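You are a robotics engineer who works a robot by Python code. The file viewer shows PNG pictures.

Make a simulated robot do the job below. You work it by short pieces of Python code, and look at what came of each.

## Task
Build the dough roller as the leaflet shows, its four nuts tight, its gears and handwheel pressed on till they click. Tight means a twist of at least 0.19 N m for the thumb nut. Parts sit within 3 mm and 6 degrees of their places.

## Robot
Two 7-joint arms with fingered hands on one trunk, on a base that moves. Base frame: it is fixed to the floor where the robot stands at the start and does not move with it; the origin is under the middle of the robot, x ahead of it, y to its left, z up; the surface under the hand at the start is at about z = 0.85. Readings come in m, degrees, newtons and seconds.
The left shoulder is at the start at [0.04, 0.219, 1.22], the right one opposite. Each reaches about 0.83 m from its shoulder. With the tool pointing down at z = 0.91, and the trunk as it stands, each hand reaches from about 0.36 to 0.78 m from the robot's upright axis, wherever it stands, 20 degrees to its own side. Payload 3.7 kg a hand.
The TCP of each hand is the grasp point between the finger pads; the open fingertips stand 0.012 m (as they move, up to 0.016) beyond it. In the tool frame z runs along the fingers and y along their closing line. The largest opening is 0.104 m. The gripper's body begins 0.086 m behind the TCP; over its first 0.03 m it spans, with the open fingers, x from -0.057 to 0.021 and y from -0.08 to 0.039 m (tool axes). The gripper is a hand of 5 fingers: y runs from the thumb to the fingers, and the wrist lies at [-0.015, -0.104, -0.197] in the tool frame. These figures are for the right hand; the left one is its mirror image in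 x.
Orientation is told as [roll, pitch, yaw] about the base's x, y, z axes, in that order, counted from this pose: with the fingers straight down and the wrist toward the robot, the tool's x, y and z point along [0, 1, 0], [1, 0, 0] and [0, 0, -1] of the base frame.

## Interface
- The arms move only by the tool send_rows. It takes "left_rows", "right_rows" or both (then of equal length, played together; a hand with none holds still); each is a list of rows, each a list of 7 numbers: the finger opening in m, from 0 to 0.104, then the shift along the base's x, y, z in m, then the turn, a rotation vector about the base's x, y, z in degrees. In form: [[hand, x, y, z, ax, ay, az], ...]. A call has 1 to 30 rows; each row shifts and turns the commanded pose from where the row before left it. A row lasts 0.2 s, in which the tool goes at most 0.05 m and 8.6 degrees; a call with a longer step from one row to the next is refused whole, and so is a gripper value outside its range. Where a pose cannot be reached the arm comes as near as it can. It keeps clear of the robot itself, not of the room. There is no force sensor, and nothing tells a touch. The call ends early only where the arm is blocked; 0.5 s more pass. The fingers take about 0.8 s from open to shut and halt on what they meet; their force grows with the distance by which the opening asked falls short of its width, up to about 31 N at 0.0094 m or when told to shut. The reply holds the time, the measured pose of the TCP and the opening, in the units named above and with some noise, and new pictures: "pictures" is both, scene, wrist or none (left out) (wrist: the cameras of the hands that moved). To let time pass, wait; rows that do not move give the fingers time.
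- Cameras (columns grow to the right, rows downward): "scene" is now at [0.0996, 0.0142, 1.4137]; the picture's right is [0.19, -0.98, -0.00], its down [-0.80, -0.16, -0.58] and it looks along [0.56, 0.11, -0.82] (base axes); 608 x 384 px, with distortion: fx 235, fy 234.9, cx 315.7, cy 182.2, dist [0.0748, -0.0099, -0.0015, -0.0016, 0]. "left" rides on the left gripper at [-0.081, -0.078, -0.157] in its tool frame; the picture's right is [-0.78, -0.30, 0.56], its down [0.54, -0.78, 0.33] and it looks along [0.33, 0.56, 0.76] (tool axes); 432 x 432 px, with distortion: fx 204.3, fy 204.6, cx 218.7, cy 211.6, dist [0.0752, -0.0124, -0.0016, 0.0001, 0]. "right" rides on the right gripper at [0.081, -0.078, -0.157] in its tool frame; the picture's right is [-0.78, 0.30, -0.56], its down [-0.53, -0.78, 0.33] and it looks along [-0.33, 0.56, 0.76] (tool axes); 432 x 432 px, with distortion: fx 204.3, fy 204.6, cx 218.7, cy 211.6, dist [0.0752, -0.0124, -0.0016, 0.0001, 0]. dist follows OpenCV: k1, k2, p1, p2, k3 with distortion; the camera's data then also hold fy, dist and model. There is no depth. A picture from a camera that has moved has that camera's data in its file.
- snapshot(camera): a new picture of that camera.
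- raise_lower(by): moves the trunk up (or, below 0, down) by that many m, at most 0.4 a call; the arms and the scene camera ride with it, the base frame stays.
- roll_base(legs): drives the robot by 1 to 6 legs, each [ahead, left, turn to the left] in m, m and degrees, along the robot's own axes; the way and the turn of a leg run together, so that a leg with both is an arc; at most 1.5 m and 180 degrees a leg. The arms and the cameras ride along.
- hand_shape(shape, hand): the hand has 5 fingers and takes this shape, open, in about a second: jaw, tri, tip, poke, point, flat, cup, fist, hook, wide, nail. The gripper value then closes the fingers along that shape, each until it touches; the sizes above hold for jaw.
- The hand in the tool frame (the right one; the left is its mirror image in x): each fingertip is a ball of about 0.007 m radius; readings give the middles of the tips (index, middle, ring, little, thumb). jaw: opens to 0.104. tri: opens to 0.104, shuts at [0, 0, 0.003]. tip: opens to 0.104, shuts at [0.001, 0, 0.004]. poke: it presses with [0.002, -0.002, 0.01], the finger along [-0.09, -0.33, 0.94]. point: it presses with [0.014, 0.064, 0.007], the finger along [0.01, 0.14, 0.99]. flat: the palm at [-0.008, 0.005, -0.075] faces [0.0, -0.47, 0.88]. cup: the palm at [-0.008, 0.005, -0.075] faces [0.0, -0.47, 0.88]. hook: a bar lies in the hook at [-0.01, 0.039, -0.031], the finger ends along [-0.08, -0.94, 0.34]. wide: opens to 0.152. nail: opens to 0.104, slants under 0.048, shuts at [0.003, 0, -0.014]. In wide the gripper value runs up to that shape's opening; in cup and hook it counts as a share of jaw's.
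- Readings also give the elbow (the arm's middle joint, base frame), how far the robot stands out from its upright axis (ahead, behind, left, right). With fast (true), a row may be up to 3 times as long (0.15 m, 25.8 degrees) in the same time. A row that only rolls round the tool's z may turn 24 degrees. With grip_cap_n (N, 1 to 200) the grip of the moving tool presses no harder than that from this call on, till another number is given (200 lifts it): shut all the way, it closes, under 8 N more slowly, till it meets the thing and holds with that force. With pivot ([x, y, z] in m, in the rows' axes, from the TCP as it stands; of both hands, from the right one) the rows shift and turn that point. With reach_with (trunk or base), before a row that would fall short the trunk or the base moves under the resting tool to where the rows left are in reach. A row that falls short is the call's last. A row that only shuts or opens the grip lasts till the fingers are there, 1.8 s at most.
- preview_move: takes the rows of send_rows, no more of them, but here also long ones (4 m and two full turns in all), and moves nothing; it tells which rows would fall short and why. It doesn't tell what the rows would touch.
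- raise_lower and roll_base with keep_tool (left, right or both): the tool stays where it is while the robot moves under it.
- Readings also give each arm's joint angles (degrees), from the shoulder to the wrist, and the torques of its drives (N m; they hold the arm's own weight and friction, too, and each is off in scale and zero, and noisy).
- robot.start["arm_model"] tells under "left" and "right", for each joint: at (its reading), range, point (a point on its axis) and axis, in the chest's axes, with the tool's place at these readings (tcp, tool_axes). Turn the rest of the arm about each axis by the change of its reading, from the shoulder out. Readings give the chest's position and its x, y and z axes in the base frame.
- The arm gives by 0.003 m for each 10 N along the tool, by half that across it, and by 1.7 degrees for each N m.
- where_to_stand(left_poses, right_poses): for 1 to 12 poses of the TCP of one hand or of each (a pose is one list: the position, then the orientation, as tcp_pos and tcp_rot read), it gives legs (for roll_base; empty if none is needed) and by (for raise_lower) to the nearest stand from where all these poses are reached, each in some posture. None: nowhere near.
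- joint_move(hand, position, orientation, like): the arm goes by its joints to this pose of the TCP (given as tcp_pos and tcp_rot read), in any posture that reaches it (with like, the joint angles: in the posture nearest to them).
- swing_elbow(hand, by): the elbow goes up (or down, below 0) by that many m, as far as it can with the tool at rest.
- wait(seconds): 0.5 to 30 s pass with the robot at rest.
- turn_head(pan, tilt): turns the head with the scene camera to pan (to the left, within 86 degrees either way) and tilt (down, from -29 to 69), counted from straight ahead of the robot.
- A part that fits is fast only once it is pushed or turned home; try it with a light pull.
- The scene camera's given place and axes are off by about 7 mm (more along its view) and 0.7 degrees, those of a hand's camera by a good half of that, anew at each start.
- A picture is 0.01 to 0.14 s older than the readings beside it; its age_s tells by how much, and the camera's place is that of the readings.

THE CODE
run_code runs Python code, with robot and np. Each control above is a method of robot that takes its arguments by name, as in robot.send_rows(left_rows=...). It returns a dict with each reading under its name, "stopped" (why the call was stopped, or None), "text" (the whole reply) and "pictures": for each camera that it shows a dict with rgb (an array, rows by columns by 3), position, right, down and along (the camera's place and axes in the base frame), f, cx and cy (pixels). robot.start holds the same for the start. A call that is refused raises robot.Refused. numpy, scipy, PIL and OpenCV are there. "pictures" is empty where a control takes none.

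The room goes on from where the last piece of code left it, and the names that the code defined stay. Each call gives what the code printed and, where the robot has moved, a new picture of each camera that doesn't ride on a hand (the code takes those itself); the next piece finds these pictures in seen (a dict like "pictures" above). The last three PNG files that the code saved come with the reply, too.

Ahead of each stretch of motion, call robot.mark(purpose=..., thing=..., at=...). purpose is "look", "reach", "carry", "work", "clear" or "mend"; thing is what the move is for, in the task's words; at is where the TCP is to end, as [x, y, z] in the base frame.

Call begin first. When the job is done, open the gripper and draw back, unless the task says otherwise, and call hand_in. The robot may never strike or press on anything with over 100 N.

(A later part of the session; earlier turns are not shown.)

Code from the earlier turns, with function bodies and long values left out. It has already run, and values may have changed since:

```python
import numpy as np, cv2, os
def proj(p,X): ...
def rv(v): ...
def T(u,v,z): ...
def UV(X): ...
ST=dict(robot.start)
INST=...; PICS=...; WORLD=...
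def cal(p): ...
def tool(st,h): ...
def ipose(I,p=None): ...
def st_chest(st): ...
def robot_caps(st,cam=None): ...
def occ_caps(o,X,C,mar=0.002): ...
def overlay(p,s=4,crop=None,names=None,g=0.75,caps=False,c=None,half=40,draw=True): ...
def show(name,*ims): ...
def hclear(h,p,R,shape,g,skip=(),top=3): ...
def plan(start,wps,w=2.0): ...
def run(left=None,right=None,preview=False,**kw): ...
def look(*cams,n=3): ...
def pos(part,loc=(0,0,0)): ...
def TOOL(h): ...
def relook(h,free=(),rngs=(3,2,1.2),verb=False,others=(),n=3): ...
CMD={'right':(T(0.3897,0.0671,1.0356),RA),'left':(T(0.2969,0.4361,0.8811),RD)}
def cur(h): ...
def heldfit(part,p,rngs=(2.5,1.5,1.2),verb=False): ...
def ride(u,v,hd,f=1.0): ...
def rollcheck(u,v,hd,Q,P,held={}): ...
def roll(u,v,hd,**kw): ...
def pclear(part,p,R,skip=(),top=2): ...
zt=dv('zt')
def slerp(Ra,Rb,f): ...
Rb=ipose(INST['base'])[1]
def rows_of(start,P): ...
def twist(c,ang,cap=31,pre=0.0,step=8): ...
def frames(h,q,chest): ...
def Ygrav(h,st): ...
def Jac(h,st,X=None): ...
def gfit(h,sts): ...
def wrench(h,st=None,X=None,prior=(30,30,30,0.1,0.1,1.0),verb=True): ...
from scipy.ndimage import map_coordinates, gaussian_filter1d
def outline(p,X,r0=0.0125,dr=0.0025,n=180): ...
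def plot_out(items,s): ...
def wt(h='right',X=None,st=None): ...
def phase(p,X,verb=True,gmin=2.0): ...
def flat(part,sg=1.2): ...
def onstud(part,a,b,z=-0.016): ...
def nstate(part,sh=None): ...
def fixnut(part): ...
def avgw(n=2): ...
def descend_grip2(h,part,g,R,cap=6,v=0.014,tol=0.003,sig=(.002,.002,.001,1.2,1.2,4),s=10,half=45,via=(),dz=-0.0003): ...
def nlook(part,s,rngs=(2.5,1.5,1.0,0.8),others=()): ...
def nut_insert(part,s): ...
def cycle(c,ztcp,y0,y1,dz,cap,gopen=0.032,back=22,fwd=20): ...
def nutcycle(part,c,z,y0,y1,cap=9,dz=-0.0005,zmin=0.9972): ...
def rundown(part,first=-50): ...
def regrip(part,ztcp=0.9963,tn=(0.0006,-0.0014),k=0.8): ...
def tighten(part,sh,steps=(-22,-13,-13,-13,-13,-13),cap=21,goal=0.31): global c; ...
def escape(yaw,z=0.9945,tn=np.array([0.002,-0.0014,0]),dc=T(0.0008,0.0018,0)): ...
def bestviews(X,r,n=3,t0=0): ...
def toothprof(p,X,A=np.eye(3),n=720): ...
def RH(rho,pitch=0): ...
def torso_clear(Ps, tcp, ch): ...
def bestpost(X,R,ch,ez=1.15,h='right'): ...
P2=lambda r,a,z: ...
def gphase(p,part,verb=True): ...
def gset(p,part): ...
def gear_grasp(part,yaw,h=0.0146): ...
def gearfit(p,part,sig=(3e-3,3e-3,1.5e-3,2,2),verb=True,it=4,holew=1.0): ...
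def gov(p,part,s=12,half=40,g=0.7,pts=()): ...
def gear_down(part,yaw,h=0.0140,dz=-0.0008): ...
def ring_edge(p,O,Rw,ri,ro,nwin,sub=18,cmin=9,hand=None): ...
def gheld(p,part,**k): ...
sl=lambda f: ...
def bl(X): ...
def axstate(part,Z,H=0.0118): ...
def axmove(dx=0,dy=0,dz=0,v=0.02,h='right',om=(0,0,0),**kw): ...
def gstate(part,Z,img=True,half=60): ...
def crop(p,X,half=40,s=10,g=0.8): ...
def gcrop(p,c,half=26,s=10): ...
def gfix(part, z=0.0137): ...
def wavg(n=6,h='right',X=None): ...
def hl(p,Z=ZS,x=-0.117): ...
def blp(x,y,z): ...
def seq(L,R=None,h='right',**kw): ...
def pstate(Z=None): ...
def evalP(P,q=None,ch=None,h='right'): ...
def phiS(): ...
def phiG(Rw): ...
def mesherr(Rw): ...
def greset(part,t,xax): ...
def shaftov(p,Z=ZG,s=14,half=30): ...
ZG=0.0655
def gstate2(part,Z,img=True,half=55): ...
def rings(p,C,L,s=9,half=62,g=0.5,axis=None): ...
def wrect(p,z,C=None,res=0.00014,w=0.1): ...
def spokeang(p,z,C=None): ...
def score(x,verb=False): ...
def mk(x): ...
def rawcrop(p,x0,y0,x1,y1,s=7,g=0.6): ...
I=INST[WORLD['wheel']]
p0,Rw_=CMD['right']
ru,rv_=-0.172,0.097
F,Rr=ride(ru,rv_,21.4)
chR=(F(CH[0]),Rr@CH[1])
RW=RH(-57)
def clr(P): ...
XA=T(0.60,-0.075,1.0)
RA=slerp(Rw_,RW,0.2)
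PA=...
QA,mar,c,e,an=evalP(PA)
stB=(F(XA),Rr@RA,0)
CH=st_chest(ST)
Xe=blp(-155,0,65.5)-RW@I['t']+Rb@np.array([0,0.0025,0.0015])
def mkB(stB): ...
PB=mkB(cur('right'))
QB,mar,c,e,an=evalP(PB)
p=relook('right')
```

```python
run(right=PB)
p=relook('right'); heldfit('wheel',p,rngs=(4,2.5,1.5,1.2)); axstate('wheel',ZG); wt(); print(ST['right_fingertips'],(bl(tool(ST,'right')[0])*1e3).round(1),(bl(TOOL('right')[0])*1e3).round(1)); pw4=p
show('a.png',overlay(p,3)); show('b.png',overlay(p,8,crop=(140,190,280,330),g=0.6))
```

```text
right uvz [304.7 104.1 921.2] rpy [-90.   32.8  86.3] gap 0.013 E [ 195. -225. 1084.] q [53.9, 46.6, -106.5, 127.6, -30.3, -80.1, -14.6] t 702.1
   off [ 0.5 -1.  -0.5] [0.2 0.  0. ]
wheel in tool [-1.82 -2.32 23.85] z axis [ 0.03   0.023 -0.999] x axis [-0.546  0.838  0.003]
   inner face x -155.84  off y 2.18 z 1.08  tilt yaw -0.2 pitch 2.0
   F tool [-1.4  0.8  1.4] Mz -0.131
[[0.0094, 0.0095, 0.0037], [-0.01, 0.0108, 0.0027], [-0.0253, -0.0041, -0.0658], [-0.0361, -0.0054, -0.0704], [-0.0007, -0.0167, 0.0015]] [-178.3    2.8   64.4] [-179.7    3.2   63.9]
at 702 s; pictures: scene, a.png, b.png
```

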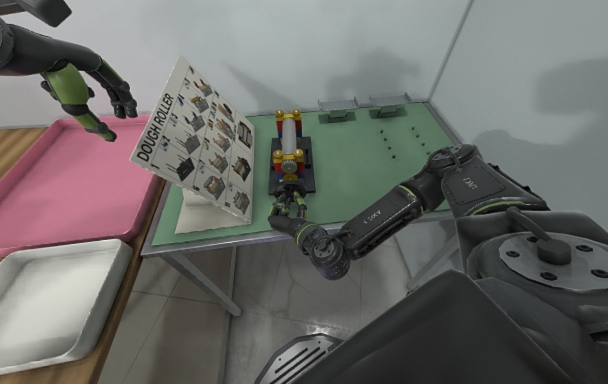

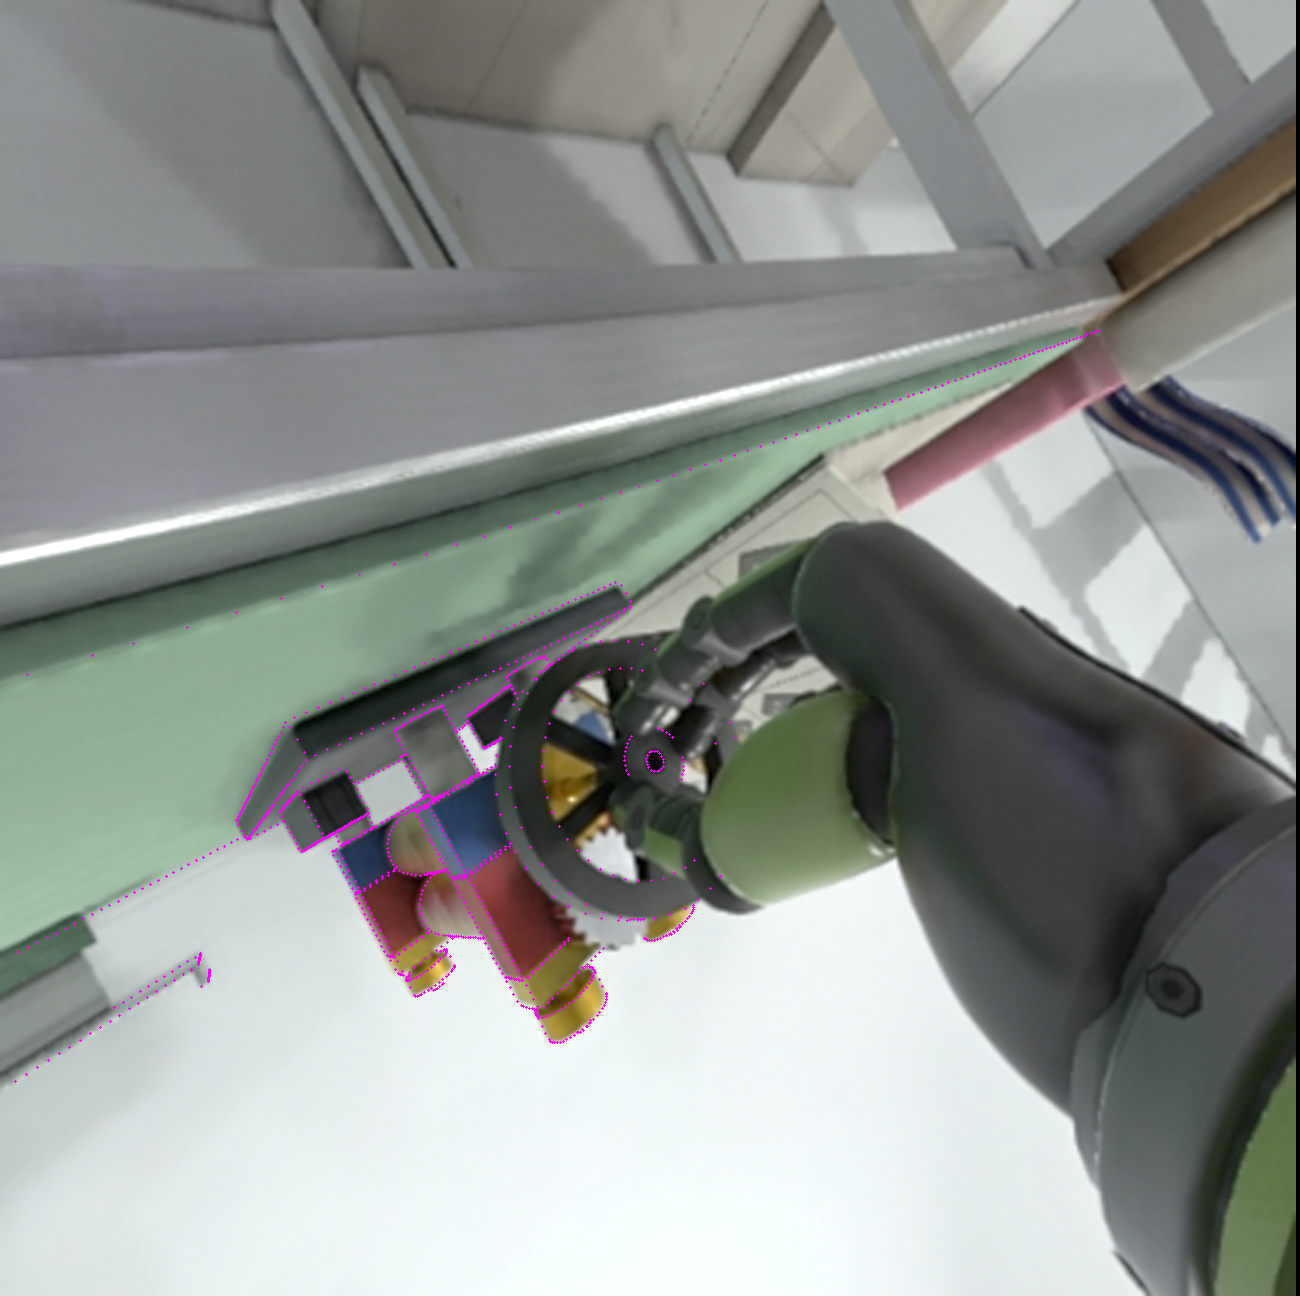

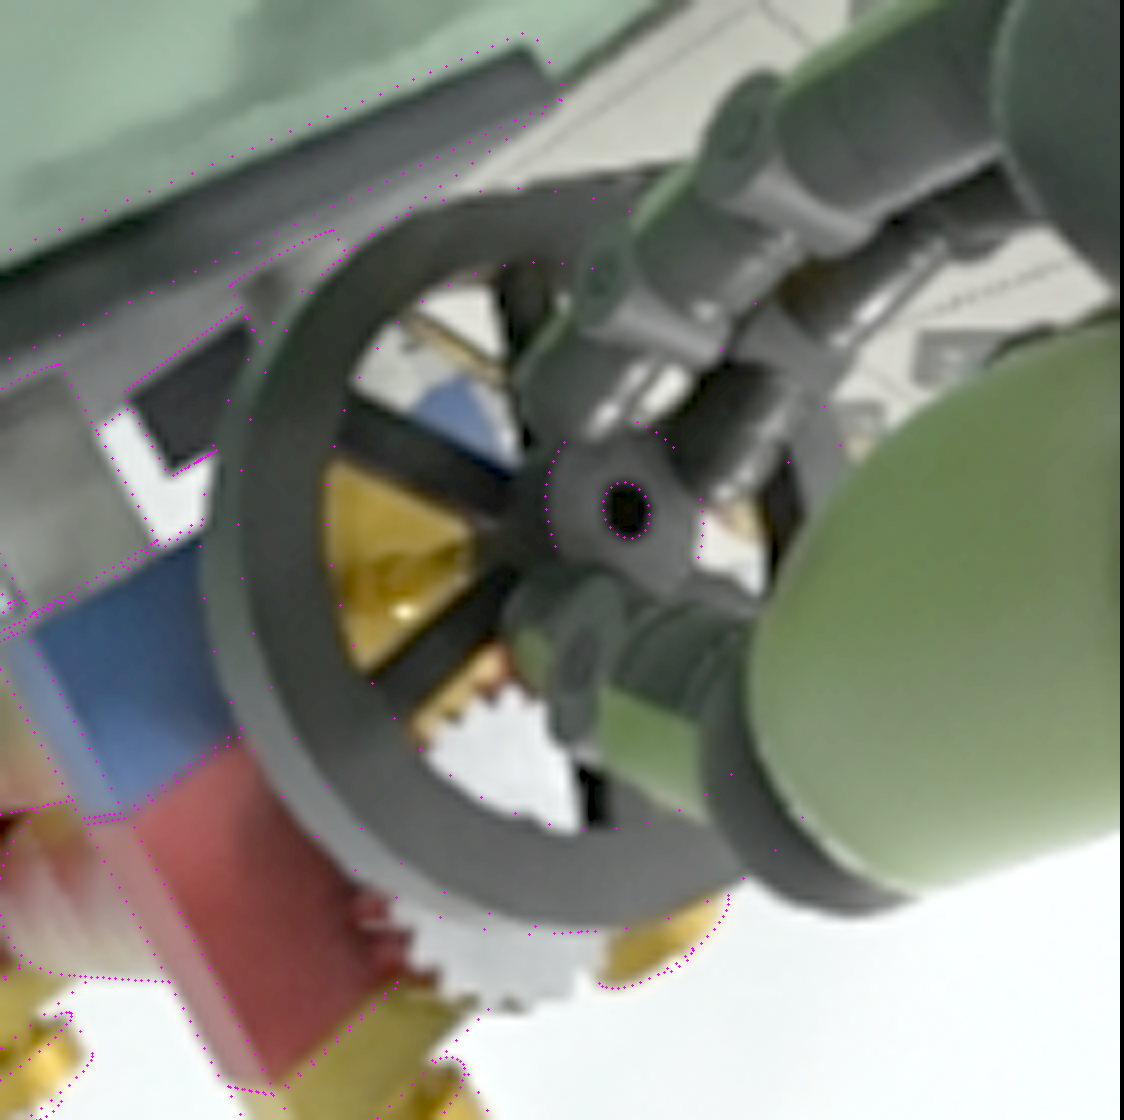

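```python
ids=list(PICS.keys()) if isinstance(PICS,dict) else None
PL=list(PICS.values()) if isinstance(PICS,dict) else PICS
rp=[x for x in PL if x['cam']=='right' and x['st']['t']>688]
print([(x['id'],x['st']['t']) for x in rp])
from scipy.optimize import least_squares
from scipy.ndimage import map_coordinates
def toolcam(p):
    q=dict(cal(p)); a,B=p['tools']['right']; q['position']=B.T@(q['position']-a)
    for k in('right','down','along'): q[k]=B.T@q[k]
    return q
for x in rp:
    q=toolcam(x); print(x['id'],(q['position']*1e3).round(2),q['along'].round(4))
def holepx(p,c=(218.5,254)):
    im=gcrop(p,c,half=7,s=10); g=im.mean(2); med=np.median(g[(np.hypot(*(np.mgrid[:140,:140]-70))>45)&(np.hypot(*(np.mgrid[:140,:140]-70))<62)]); w=np.clip((med+g.min())/2-g,0,None)>0
    n,lab,st_,cen=cv2.connectedComponentsWithStats(w.astype(np.uint8)); i=lab[70,70]; return (np.array(c)-7+(cen[i]+0.5)/10).round(2),round(float(np.sqrt(st_[i,4]/np.pi))/10,2)
for x in rp: print(x['id'],holepx(x))
```

```text
[('p409', 688.5), ('p410', 689.8), ('p411', 691.1), ('p412', 692.4), ('p413', 695.7), ('p414', 697.5), ('p415', 702.1)]
p409 [  83.75  -80.03 -156.01] [-0.3356  0.5618  0.7562]
p410 [  83.88  -79.02 -154.73] [-0.3342  0.5608  0.7575]
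p411 [  84.42  -80.31 -155.78] [-0.3363  0.5617  0.7559]
p412 [  84.69  -79.34 -156.01] [-0.335   0.5607  0.7573]
p413 [  84.42  -80.1  -156.31] [-0.3335  0.5604  0.7581]
p414 [  83.66  -80.1  -155.81] [-0.333   0.5621  0.7571]
p415 [  83.05  -79.04 -156.97] [-0.333   0.5625  0.7568]
p409 (array([216.93, 250.71]), 3.29)
p410 (array([216.75, 253.32]), 3.4)
p411 (array([217.76, 253.64]), 3.41)
p412 (array([217.67, 253.11]), 3.49)
p413 (array([218.14, 251.16]), 4.2)
p414 (array([216.98, 253.1 ]), 3.39)
p415 (array([217.84, 253.28]), 3.32)
at 702 s; pictures: none, as the robot has not moved
```

```python
WD=dict(R=43.9,r=33.8,H=11.45,hub=20.1)
def wcircles(t,Rw,D,campos):
    # returns list of (points, outward sign, tag) of candidate silhouette circles
    th=np.radians(np.arange(0,360,4.)); e=np.c_[np.cos(th),np.sin(th)]@Rw[:,:2].T; out=[]
    for r,z,sg,tag in ((D['R'],0,1,'ob'),(D['R'],D['H'],1,'ot'),(D['r'],D['H'],-1,'it'),(D['r'],0,-1,'ib')):
        X=t+e*r*1e-3+Rw[:,2]*z*1e-3; v=campos-X; facing=(v*e).sum(1)*sg/np.linalg.norm(v,axis=1)
        ok=facing>0.03 if z==0 else facing<-0.03
        out.append((X,X+e*sg*1e-3,ok,tag))
    return out
def wedges(p,t,Rw,D,rng=2.5):
    q=cal(p); g=cv2.cvtColor(p['rgb'],cv2.COLOR_RGB2GRAY).astype(np.float32); caps=robot_caps(p['st'],p['cam']); M=[]
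    for k,(X,X2,ok,tag) in enumerate(wcircles(t,Rw,D,q['position'])):
        ok=ok&~occ_caps(q['position'],X,[(a,b,r+0.003) for a,b,r in caps]); uv=proj(q,X); tn=np.roll(uv,-1,0)-np.roll(uv,1,0); n=np.c_[tn[:,1],-tn[:,0]]; n/=np.linalg.norm(n,axis=1)[:,None]; n*=np.sign(((proj(q,X2)-uv)*n).sum(1))[:,None]
        s=np.arange(-rng-1.5,rng+1.51,0.25)
        for i in np.where(ok)[0]:
            pr=map_coordinates(g,[uv[i,1]+s*n[i,1],uv[i,0]+s*n[i,0]],order=3,mode='nearest'); d=np.gradient(gaussian_filter1d(pr,1.5)); j=6+np.argmax(d[6:-6])
            if j in(6,len(s)-7): continue
            lo,hi=pr[j-6],pr[j+6]
            if hi-lo<25 or lo>95: continue
            dj=0.5*(d[j-1]-d[j+1])/(d[j-1]-2*d[j]+d[j+1]); M.append((k,i,uv[i]+(s[j]+0.25*dj)*n[i],n[i],np.log(hi/lo)))
    return M
def wfit(p,t,Rw,D=WD,sig=(3,3,3,3,3),hole=None,freeD=False,verb=True,it=3):
    q=cal(p); t0,R0=t.copy(),Rw.copy(); x=np.zeros(10); hp=holepx(p,proj(q,(t+Rw[:,2]*D['hub']*1e-3)[None])[0])[0] if hole is None else hole
    def un(x):
        R=R0@rv([x[3],x[4],0]); D2=dict(R=D['R']+x[6],r=D['r']+x[7],H=D['H']+x[8],hub=D['hub']+x[9]); return t0+R0[:,2]*0.02+R0@x[:3]*1e-3-R[:,2]*0.02,R,D2
    S=np.r_[sig,0.3,[1.0 if freeD else 1e-3]*4]
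    for _ in range(it):
        M=wedges(p,*un(x))
        def res(x):
            t,R,D2=un(x); C=[proj(q,c[0]) for c in wcircles(t,R,D2,q['position'])]
            r=[((m[2]-C[m[0]][m[1]])@m[3]-x[5]*m[4])/0.3 for m in M]; return np.r_[r,(proj(q,(t+R[:,2]*D2['hub']*1e-3)[None])[0]-hp)/0.08,x/S]
        o=least_squares(res,x,loss='soft_l1'); x=o.x
    t,R,D2=un(x); sd=np.sqrt(np.diag(np.linalg.inv(o.jac.T@o.jac)))
    if verb: print(p['id'],'n',len(M),np.bincount([m[0] for m in M],minlength=4),'x',x.round(2),'sd',sd[:6].round(2),'rms %.2f'%(0.3*np.sqrt(np.mean(o.fun[:len(M)]**2))))
    return t,R,D2,M
for x_ in rp[:2]:
    C_=pos('wheel') if False else None
    t_=T(0.6897,0.1315,zt) if x_['id']=='p409' else T(0.6912,0.1312,zt)
    t,R,D2,M=wfit(x_,t_,np.eye(3),sig=(3,3,0.3,0.2,0.2),freeD=True); print({k:round(v,2) for k,v in D2.items()})
```

```text
p409 n 36 [22 12  0  2] x [-0.24  0.04 -0.   -0.01 -0.01  0.06 -0.24  0.11  0.49  0.2 ] sd [0.33 0.08 0.3  0.2  0.2  0.24] rms 0.09
{'R': np.float64(43.66), 'r': np.float64(33.91), 'H': np.float64(11.94), 'hub': np.float64(20.3)}
p410 n 38 [25 12  0  1] x [-0.29  0.23 -0.01 -0.05 -0.02 -0.03 -0.28 -0.25  0.62  0.24] sd [0.33 0.09 0.3  0.2  0.2  0.25] rms 0.11
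{'R': np.float64(43.62), 'r': np.float64(33.55), 'H': np.float64(12.07), 'hub': np.float64(20.34)}
at 702 s; pictures: none, as the robot has not moved
```

```python
def wedges(p,t,Rw,D,rng=2.0):
    q=cal(p); g=cv2.cvtColor(p['rgb'],cv2.COLOR_RGB2GRAY).astype(np.float32); caps=robot_caps(p['st'],p['cam']); M=[]
    for k,(X,X2,ok,tag) in enumerate(wcircles(t,Rw,D,q['position'])):
        ok=ok&~occ_caps(q['position'],X,[(a,b,r+0.001) for a,b,r in caps]); uv=proj(q,X); tn=np.roll(uv,-1,0)-np.roll(uv,1,0); n=np.c_[tn[:,1],-tn[:,0]]; n/=np.linalg.norm(n,axis=1)[:,None]; n*=np.sign(((proj(q,X2)-uv)*n).sum(1))[:,None]
        s=np.arange(-rng-1.5,rng+1.51,0.25)
        for i in np.where(ok)[0]:
            pr=map_coordinates(g,[uv[i,1]+s*n[i,1],uv[i,0]+s*n[i,0]],order=3,mode='nearest'); d=np.gradient(gaussian_filter1d(pr,1.5)); j=6+np.argmax(d[6:-6])
            if j in(6,len(s)-7): continue
            lo,hi=pr[j-6],pr[j+6]
            if hi-lo<18 or lo>130: continue
            dj=0.5*(d[j-1]-d[j+1])/(d[j-1]-2*d[j]+d[j+1]); M.append((k,i,uv[i]+(s[j]+0.25*dj)*n[i],n[i],np.log(hi/lo)))
    return M
for x_ in rp[:2]:
    t_=T(0.6897,0.1315,zt) if x_['id']=='p409' else T(0.6912,0.1312,zt)
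    t,R,D2,M=wfit(x_,t_,np.eye(3),sig=(3,3,0.3,0.2,0.2),freeD=True); print({k:round(float(v),2) for k,v in D2.items()})
WD2=dict(R=43.65,r=33.7,H=12.0,hub=20.3)
I=INST[WORLD['wheel']]
def wov(p,t,R,D,M,s=8,crop=(140,190,280,330)):
    im=overlay(p,s,crop=crop,g=0.6,draw=False).copy(); q=cal(p); f=lambda uv:(int((uv[0]-crop[0]+.5)*s),int((uv[1]-crop[1]+.5)*s))
    for X,_,ok,_ in wcircles(t,R,D,q['position']):
        for uv in proj(q,X[ok]): cv2.circle(im,f(uv),1,(255,0,0),-1)
    for m in M: cv2.circle(im,f(m[2]),2,(0,255,255),-1)
    return im
for x_ in rp[2:]:
    t,R=ipose(I,x_); B=R@I['R'].T; a=t-B@I['t']
    t,R,D2,M=wfit(x_,t,R,WD2,sig=(3,3,1.0,3,3)); print('    in tool',(B.T@(t-a)*1e3).round(2),'axis deg',np.degrees(B.T@R[:,2])[:2].round(1))
print((bl(t)*1e3).round(2),np.degrees(Rb.T@-R[:,2])[1:].round(1))
show('b.png',wov(x_,t,R,D2,M))
```

```text
p409 n 51 [26 15  4  6] x [-0.24  0.01  0.   -0.12 -0.07 -0.08 -0.09  0.14  0.79  0.18] sd [0.32 0.08 0.3  0.22 0.2  0.15] rms 0.10
{'R': 43.81, 'r': 33.94, 'H': 12.24, 'hub': 20.28}
p410 n 49 [28 14  3  4] x [-0.27  0.18 -0.   -0.13 -0.05 -0.08 -0.18 -0.02  0.78  0.18] sd [0.34 0.11 0.3  0.24 0.2  0.22] rms 0.13
{'R': 43.72, 'r': 33.78, 'H': 12.23, 'hub': 20.28}
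p411 n 31 [ 9 20  2  0] x [-1.16 -0.05  1.05  2.83  0.62 -0.06  0.   -0.    0.    0.  ] sd [0.29 0.09 0.44 0.38 0.47 0.17] rms 0.21
    in tool [-0.25 -2.93 22.81] axis deg [-1.   0.3]
p412 n 77 [32 22 15  8] x [-1.03  0.26  0.99  3.24  0.81 -0.16 -0.    0.   -0.    0.  ] sd [0.11 0.08 0.23 0.3  0.36 0.05] rms 0.26
    in tool [ 0.09 -2.64 22.87] axis deg [-1.5  0.2]
p413 n 81 [32 21 24  4] x [-1.13  0.55  1.54  0.97  0.28 -0.22 -0.    0.   -0.    0.  ] sd [0.14 0.08 0.34 0.33 0.33 0.06] rms 0.18
    in tool [-0.35 -2.82 22.34] axis deg [0.7 1. ]
p414 n 87 [32 21 26  8] x [-1.52  0.54  0.82  0.96 -0.42 -0.18 -0.    0.    0.   -0.  ] sd [0.1  0.08 0.24 0.31 0.37 0.04] rms 0.22
    in tool [-0.31 -2.97 23.06] axis deg [1.1 0.4]
p415 n 55 [ 9 15 24  7] x [-0.68  0.16  0.92 -0.3  -1.1  -0.11  0.   -0.    0.   -0.  ] sd [0.15 0.07 0.28 0.33 0.46 0.04] rms 0.71
    in tool [-1.58 -2.52 22.93] axis deg [2.5 0.5]
[-156.77    1.89   66.49] [0.9 2.3]
at 702 s; pictures: b.png
```

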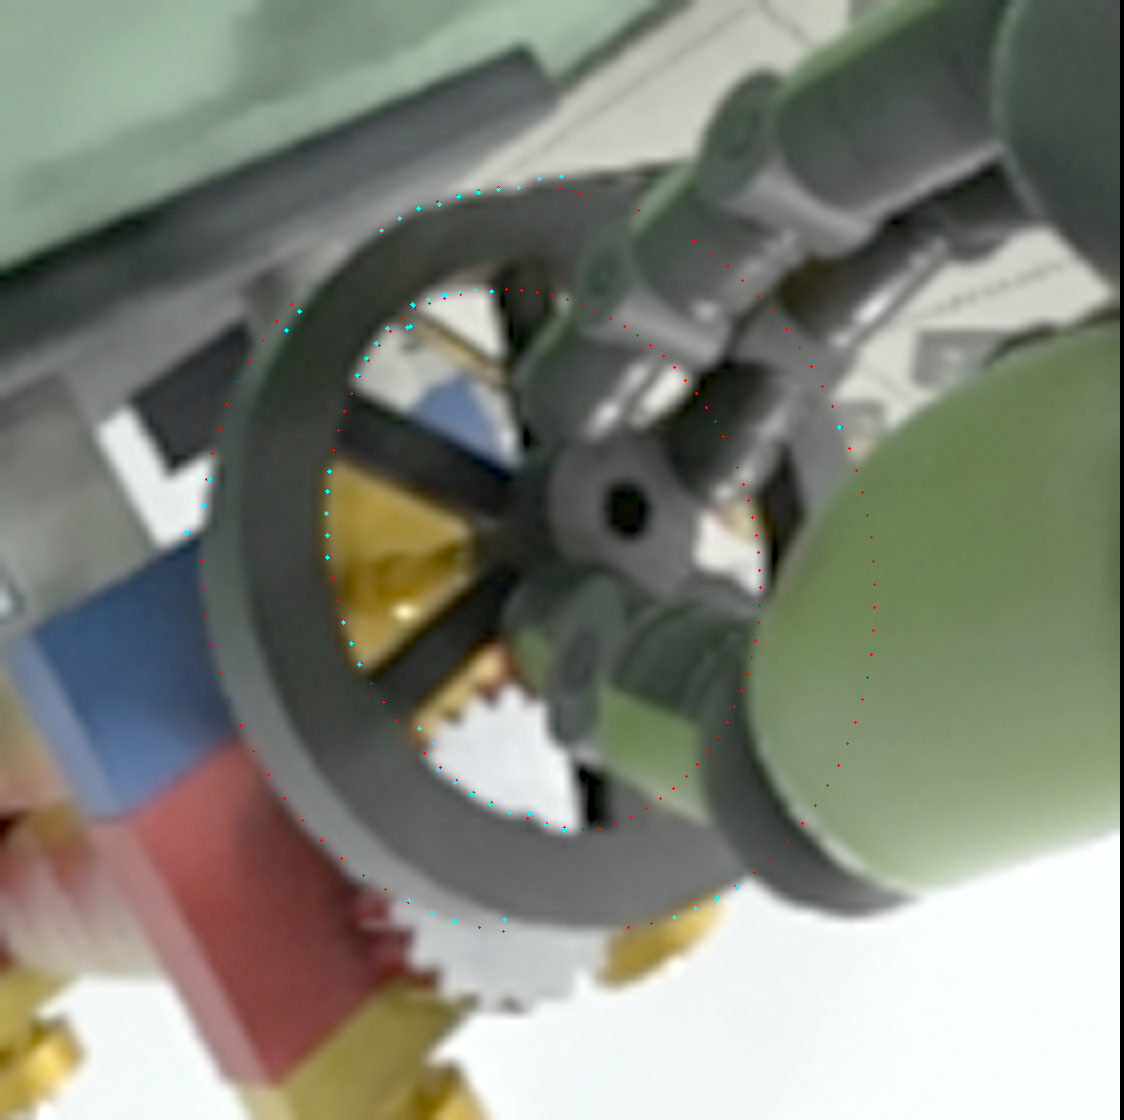

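```python
def wstate(img=True,upd_=True):
    p=relook('right'); I=INST[WORLD['wheel']]; t,R=ipose(I,p); B=R@I['R'].T; a=t-B@I['t']
    t,R,D2,M=wfit(p,t,R,WD2,sig=(2,2,0.4,2,2))
    if upd_: I['t']=B.T@(t-a); I['R']=B.T@R; I['t0']=I['t'].copy(); I['R0']=I['R'].copy()
    print('    in tool',(B.T@(t-a)*1e3).round(2),'axis deg',np.degrees(B.T@R[:,2])[:2].round(1),'| mouth',((bl(t)-[0,0,ZG])*1e3).round(2),'yaw,pitch',np.degrees(Rb.T@-R[:,2])[1:].round(1)); wt()
    print('   TCP bl',(bl(tool(ST,'right')[0])*1e3).round(1),'cmd',(bl(CMD['right'][0])*1e3).round(1),'tips',(np.array(ST['right_fingertips'])[[0,1,4]]*1e3).round(1).tolist())
    if img:
        im=wov(p,t,R,D2,M); q=cal(p); th=np.linspace(0,2*np.pi,30)
        for x,r in ((-120.5,4),(-140.5,2.8)):
            for uv in proj(q,np.array([blp(x,r*np.cos(a),ZG*1e3+r*np.sin(a)) for a in th])): cv2.circle(im,(int((uv[0]-140+.5)*8),int((uv[1]-190+.5)*8)),1,(0,255,0),-1)
        show('b.png',im)
    return p
axmove(10,-0.7,0,v=0.004,om=(0,2.0,-0.4))
p=wstate()
```

```text
right uvz [315.8 102.4 919.3] rpy [-88.   32.8  86.9] gap 0.013 E [ 197. -222. 1093.] q [56.1, 47.3, -106.8, 127.0, -27.2, -78.3, -13.2] t 703.3
   off [ 1.6 -1.4 -2.4] [ 0.2 -0.3 -0.1]
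p416 n 50 [10 16 16  8] x [-0.78  0.3   1.34 -1.07 -1.36 -0.12  0.    0.    0.   -0.  ] sd [0.19 0.08 0.32 0.41 0.8  0.04] rms 0.60
    in tool [-1.67 -2.58 22.5 ] axis deg [3.3 0.7] | mouth [-147.31    0.53   -1.35] yaw,pitch [0.8 1.4]
   F tool [-1.   2.   3.5] Mz -0.088
   TCP bl [-167.2    1.7   62.5] cmd [-168.9    3.    64.9] tips [[9.4, 9.5, 3.7], [-10.0, 10.8, 2.7], [-0.7, -16.7, 1.5]]
at 703 s; pictures: scene, b.png
```

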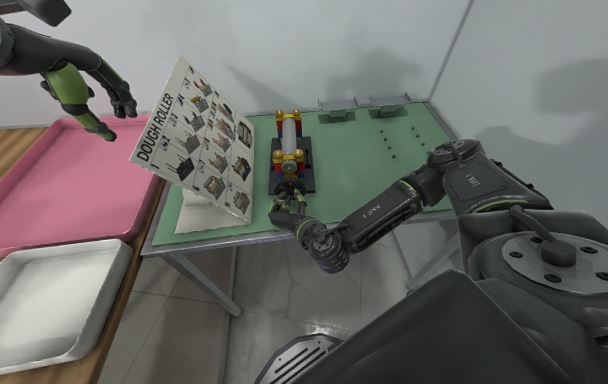

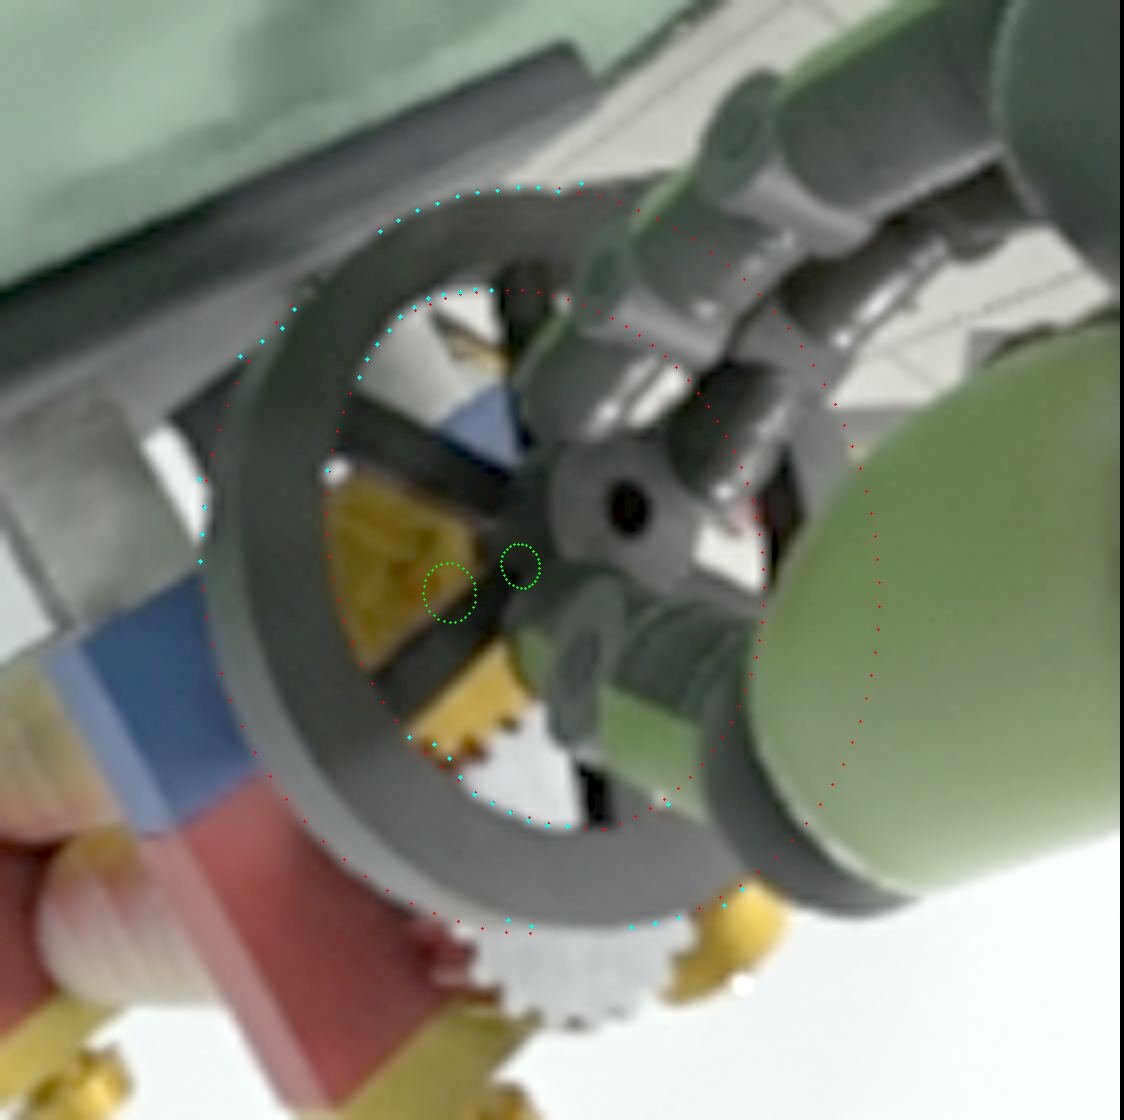

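```python
WD2=dict(R=43.76,r=33.86,H=12.2,hub=20.28)
I=INST[WORLD['wheel']]; I['t']=np.array([-0.002,-0.0022,0.0236])
for k in range(2):
    p=wstate(img=False,upd_=False); print((bl(TOOL('right')[0])*1e3).round(1))
ps=look('scene',n=6); ps=ps[0] if isinstance(ps,(list,tuple)) else ps
show('c.png',overlay(ps,16,c=blp(-135,0,70),half=28,draw=False,g=0.55),overlay(ps,16,c=blp(-135,0,70),half=28,g=0.55))
```

```text
p417 n 51 [10 17 16  8] x [-0.16 -0.04  0.66 -0.13 -0.03 -0.12  0.    0.    0.   -0.  ] sd [0.17 0.07 0.3  0.4  0.8  0.04] rms 0.59
    in tool [-1.95 -2.37 22.94] axis deg [3.5 0.8] | mouth [-146.86    0.87   -1.22] yaw,pitch [0.8 1.5]
   F tool [-1.   2.   3.5] Mz -0.088
   TCP bl [-167.2    1.7   62.5] cmd [-168.9    3.    64.9] tips [[9.4, 9.5, 3.7], [-10.0, 10.8, 2.7], [-0.7, -16.7, 1.5]]
[-169.9    2.    62.1]
p418 n 51 [10 17 16  8] x [-0.16 -0.05  0.67 -0.16 -0.08 -0.12  0.    0.    0.   -0.  ] sd [0.17 0.07 0.3  0.39 0.77 0.04] rms 0.58
    in tool [-1.97 -2.36 22.93] axis deg [3.5 0.8] | mouth [-146.85    0.88   -1.23] yaw,pitch [0.8 1.5]
   F tool [-1.   2.   3.5] Mz -0.088
   TCP bl [-167.2    1.7   62.5] cmd [-168.9    3.    64.9] tips [[9.4, 9.5, 3.7], [-10.0, 10.8, 2.7], [-0.7, -16.7, 1.5]]
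[-169.9    2.    62.1]
at 703 s; pictures: c.png
```

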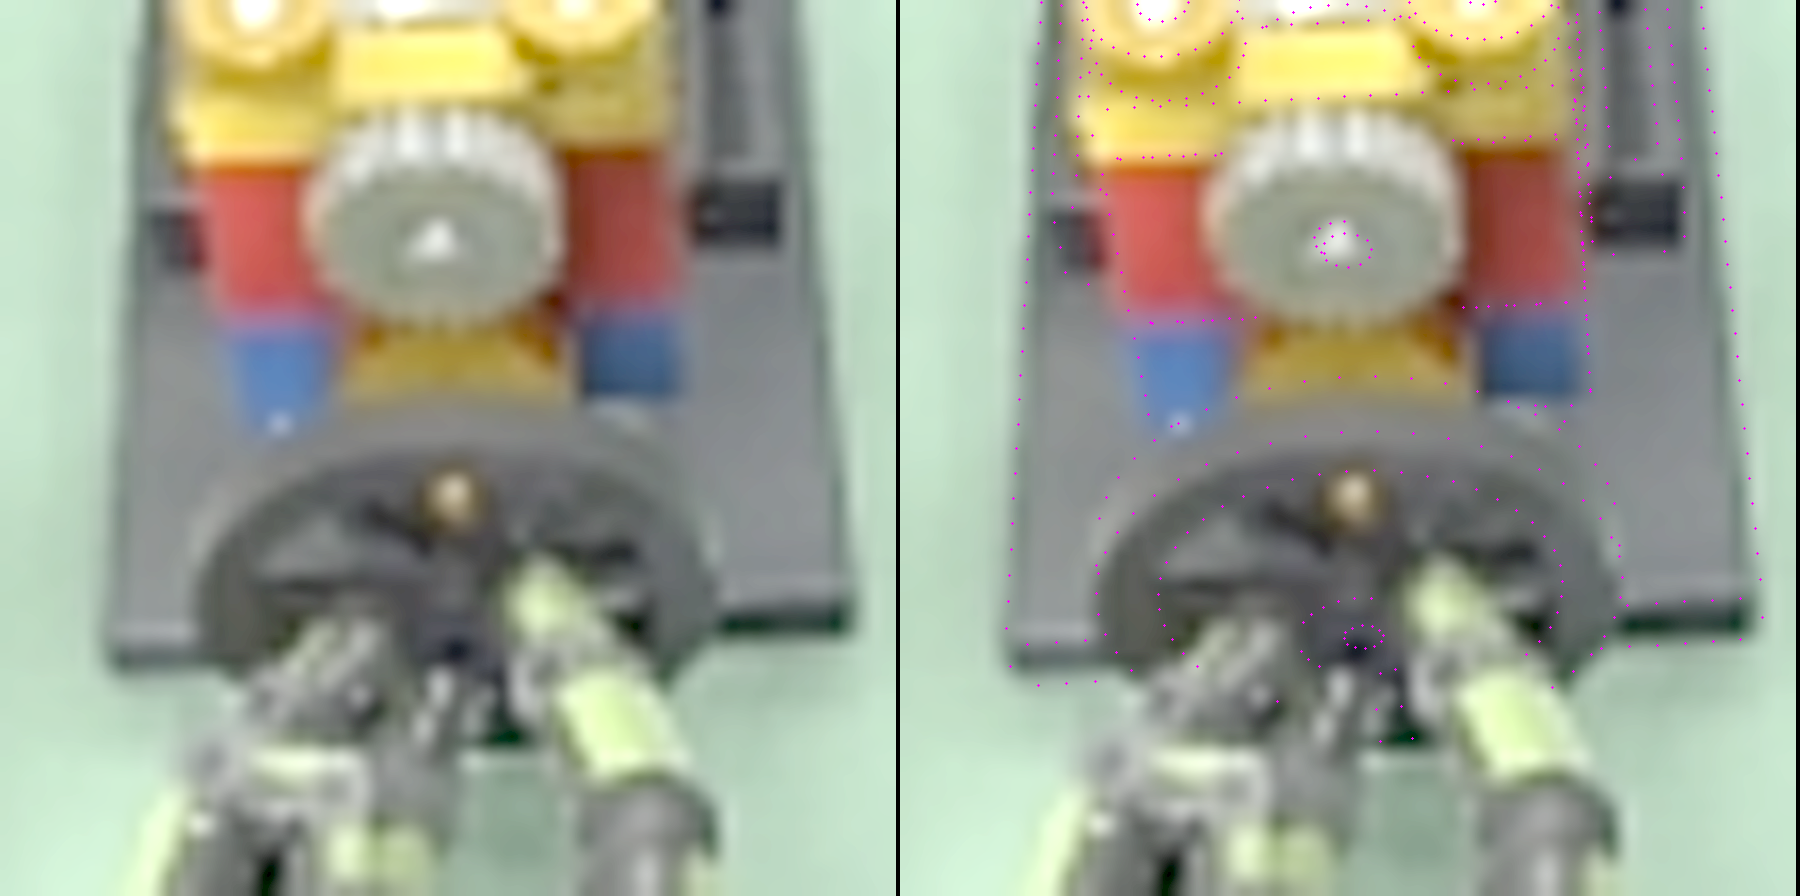

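```python
axmove(3,-0.3,1.1,v=0.002,om=(0,0.8,-0.3))
p=wstate()
```

```text
right uvz [317.7 102.1 921.3] rpy [-86.4  33.2  87.8] gap 0.013 E [ 201. -230. 1095.] q [57.1, 47.8, -106.1, 127.3, -24.6, -77.3, -13.9] t 704.5
   off [ 0.6 -1.1 -1.5] [-0.3  0.2  0.2]
p420 n 50 [11 18 13  8] x [-0.15 -0.04  0.55  0.23  0.67 -0.09  0.    0.    0.    0.  ] sd [0.16 0.07 0.27 0.32 0.59 0.04] rms 0.57
    in tool [-1.73 -2.49 23.06] axis deg [2.8 1.2] | mouth [-142.98    0.87   -0.06] yaw,pitch [ 0.1 -0.1]
   F tool [-1.8  1.5  1.9] Mz -0.269
   TCP bl [-165.3    1.6   64.5] cmd [-165.9    2.7   66. ] tips [[9.4, 9.5, 3.7], [-10.0, 10.8, 2.7], [-0.7, -16.7, 1.5]]
at 705 s; pictures: scene, b.png
```

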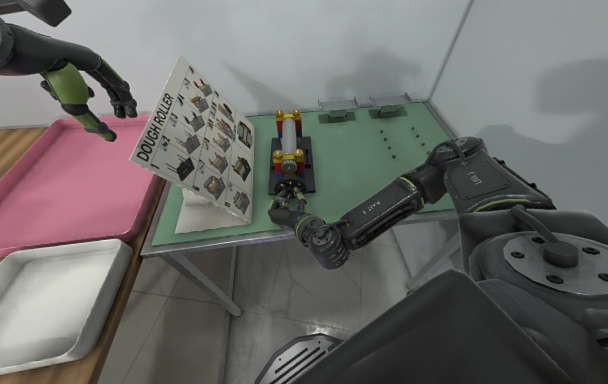

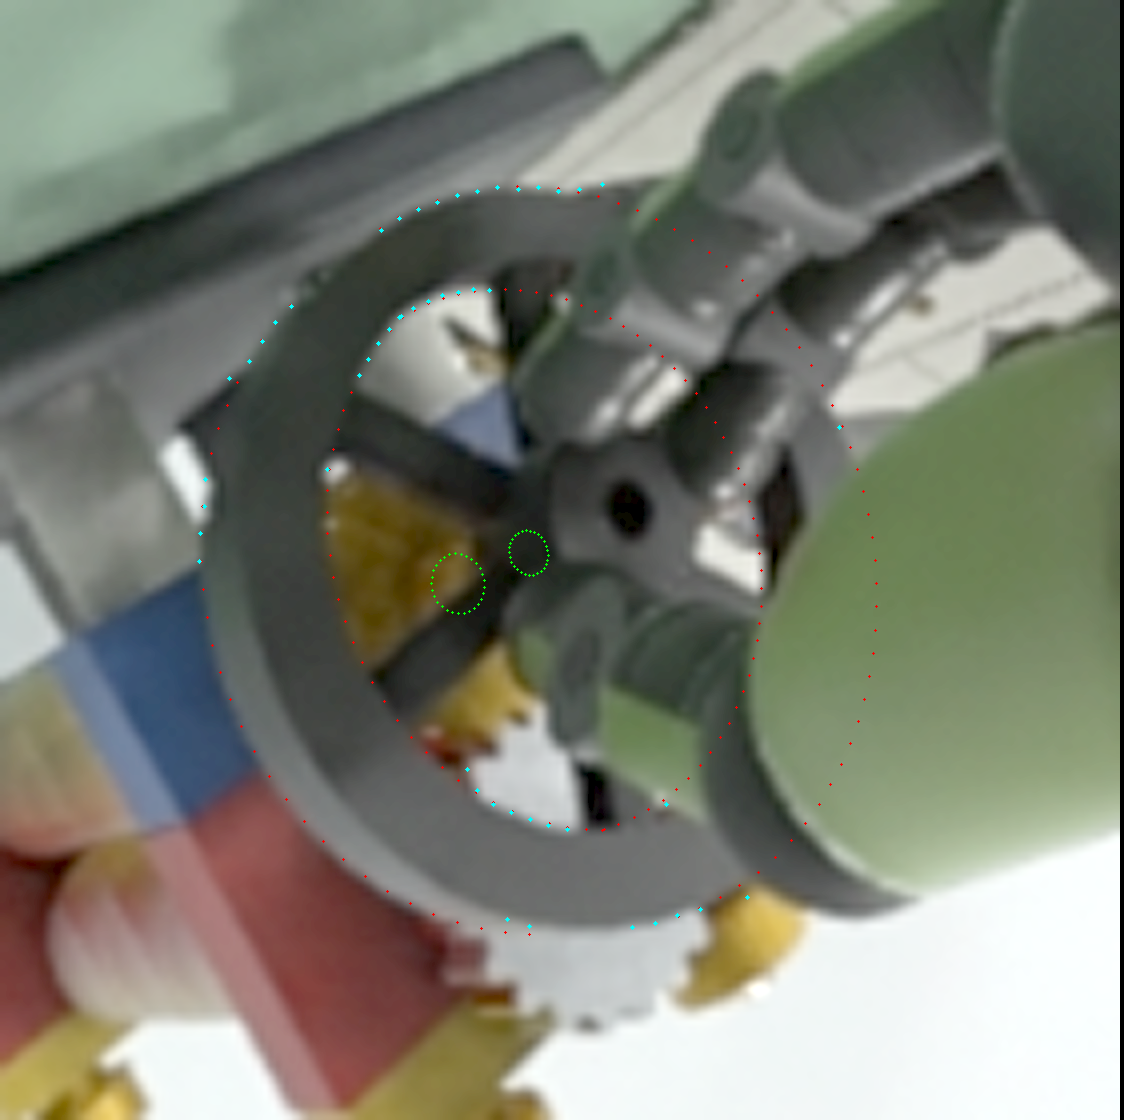

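```python
robot.mark(purpose='work',thing='handwheel',at=[float(x) for x in blp(-143,0,65.5)])
c=bl(CMD['right'][0])*1e3
seq([(0,c[0]+dx,c[1]-0.5,c[2]) for dx in (1.5,3.5,5.5,7.5,9)])
p=wstate()
```

```text
right uvz [326.3 100.4 920.9] rpy [-86.5  33.2  87.8] gap 0.0131 E [ 203. -232. 1096.] q [57.6, 48.7, -105.7, 126.5, -24.2, -75.4, -13.6] t 705.8
   off [ 0.2 -1.8 -1.9] [-0.2  0.1  0.3]
p421 n 44 [ 9 19  8  8] x [ 0.16 -0.02 -0.11 -0.65 -0.4  -0.15 -0.    0.   -0.   -0.  ] sd [0.15 0.07 0.23 0.28 0.4  0.04] rms 0.48
    in tool [-2.1  -2.38 23.15] axis deg [3.5 1.2] | mouth [-134.72   -0.71   -0.  ] yaw,pitch [0.5 0.6]
   F tool [-0.5  0.7  3.2] Mz -0.070
   TCP bl [-156.6    0.4   64.1] cmd [-156.9    2.2   66. ] tips [[9.4, 9.5, 3.7], [-10.0, 10.8, 2.7], [-0.7, -16.7, 1.5]]
at 706 s; pictures: scene, b.png
```

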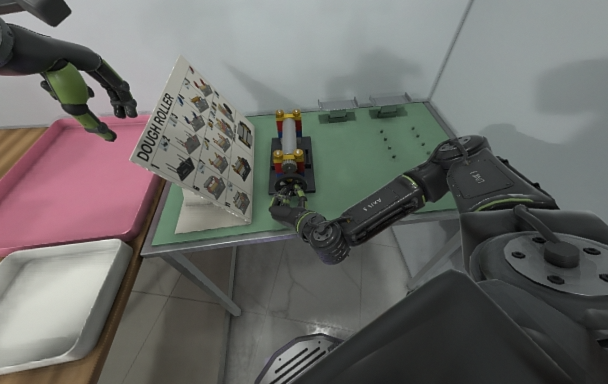

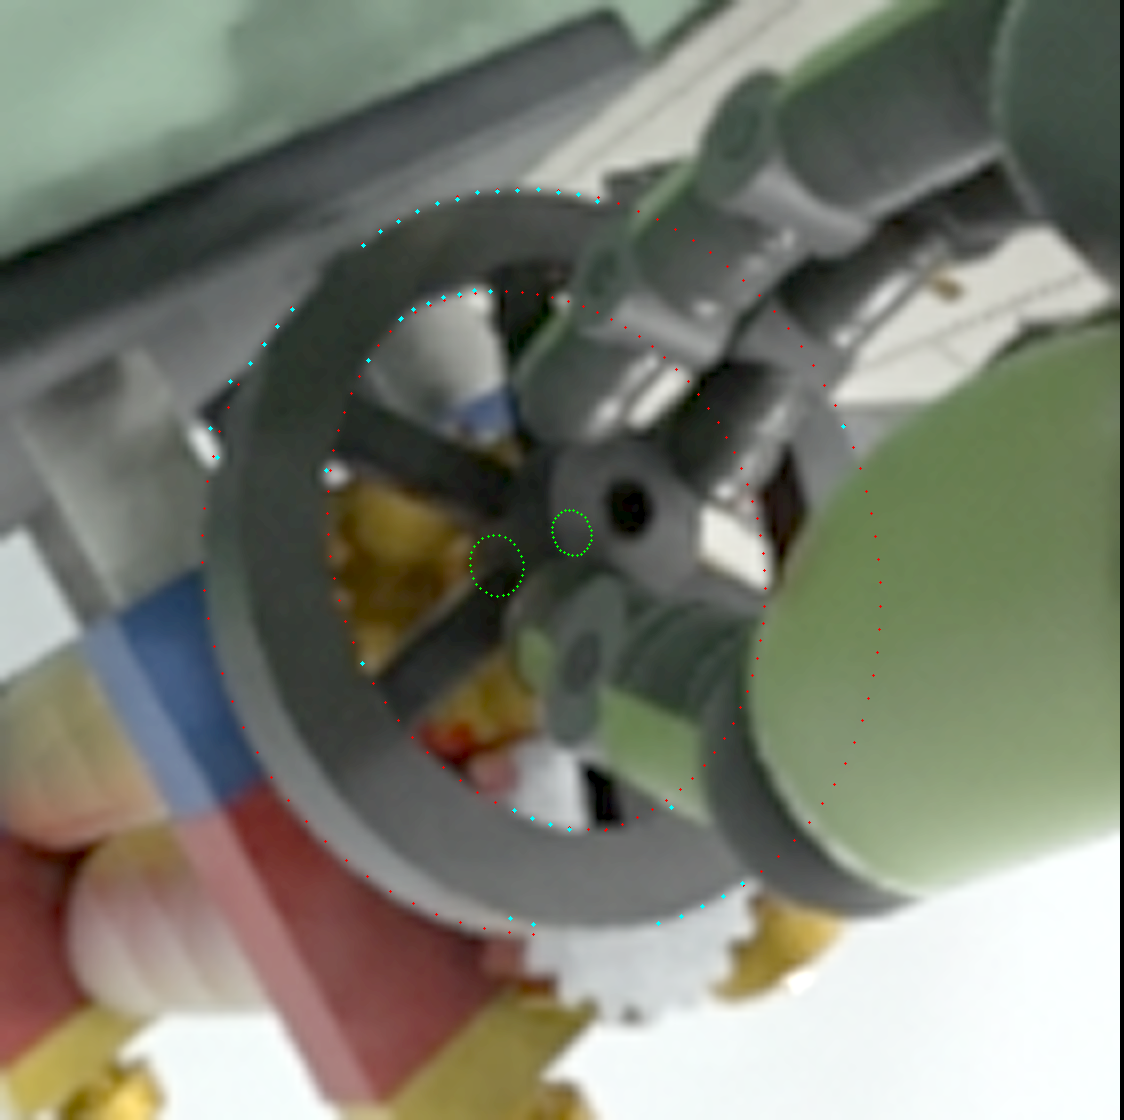

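```python
c=bl(CMD['right'][0])*1e3
seq([(0,c[0]+dx,c[1]+0.4,c[2]) for dx in (2,5,8,11,13.5,15)])
p=wstate(); pw5=p
```

```text
right uvz [340.   99.9 922.6] rpy [-86.5  33.2  87.8] gap 0.0131 E [ 199. -235. 1102.] q [58.4, 49.2, -104.9, 124.5, -23.0, -72.6, -13.4] t 707.2
   off [-1.  -1.7 -0.2] [-0.2  0.1  0.3]
p422 n 28 [ 5 19  1  3] x [-0.38 -0.03  0.2   0.42  0.14 -0.1   0.    0.    0.   -0.  ] sd [0.24 0.08 0.35 0.36 0.5  0.09] rms 0.37
    in tool [-1.77 -2.67 22.97] axis deg [3.1 1.1] | mouth [-120.94   -0.19   -0.39] yaw,pitch [0.4 0.1]
   F tool [-0.7  2.   6. ] Mz -0.090
   TCP bl [-142.8    0.8   65.8] cmd [-141.9    2.6   66. ] tips [[9.4, 9.5, 3.7], [-10.1, 10.4, 1.8], [-0.7, -16.7, 1.5]]
at 707 s; pictures: scene, b.png
```

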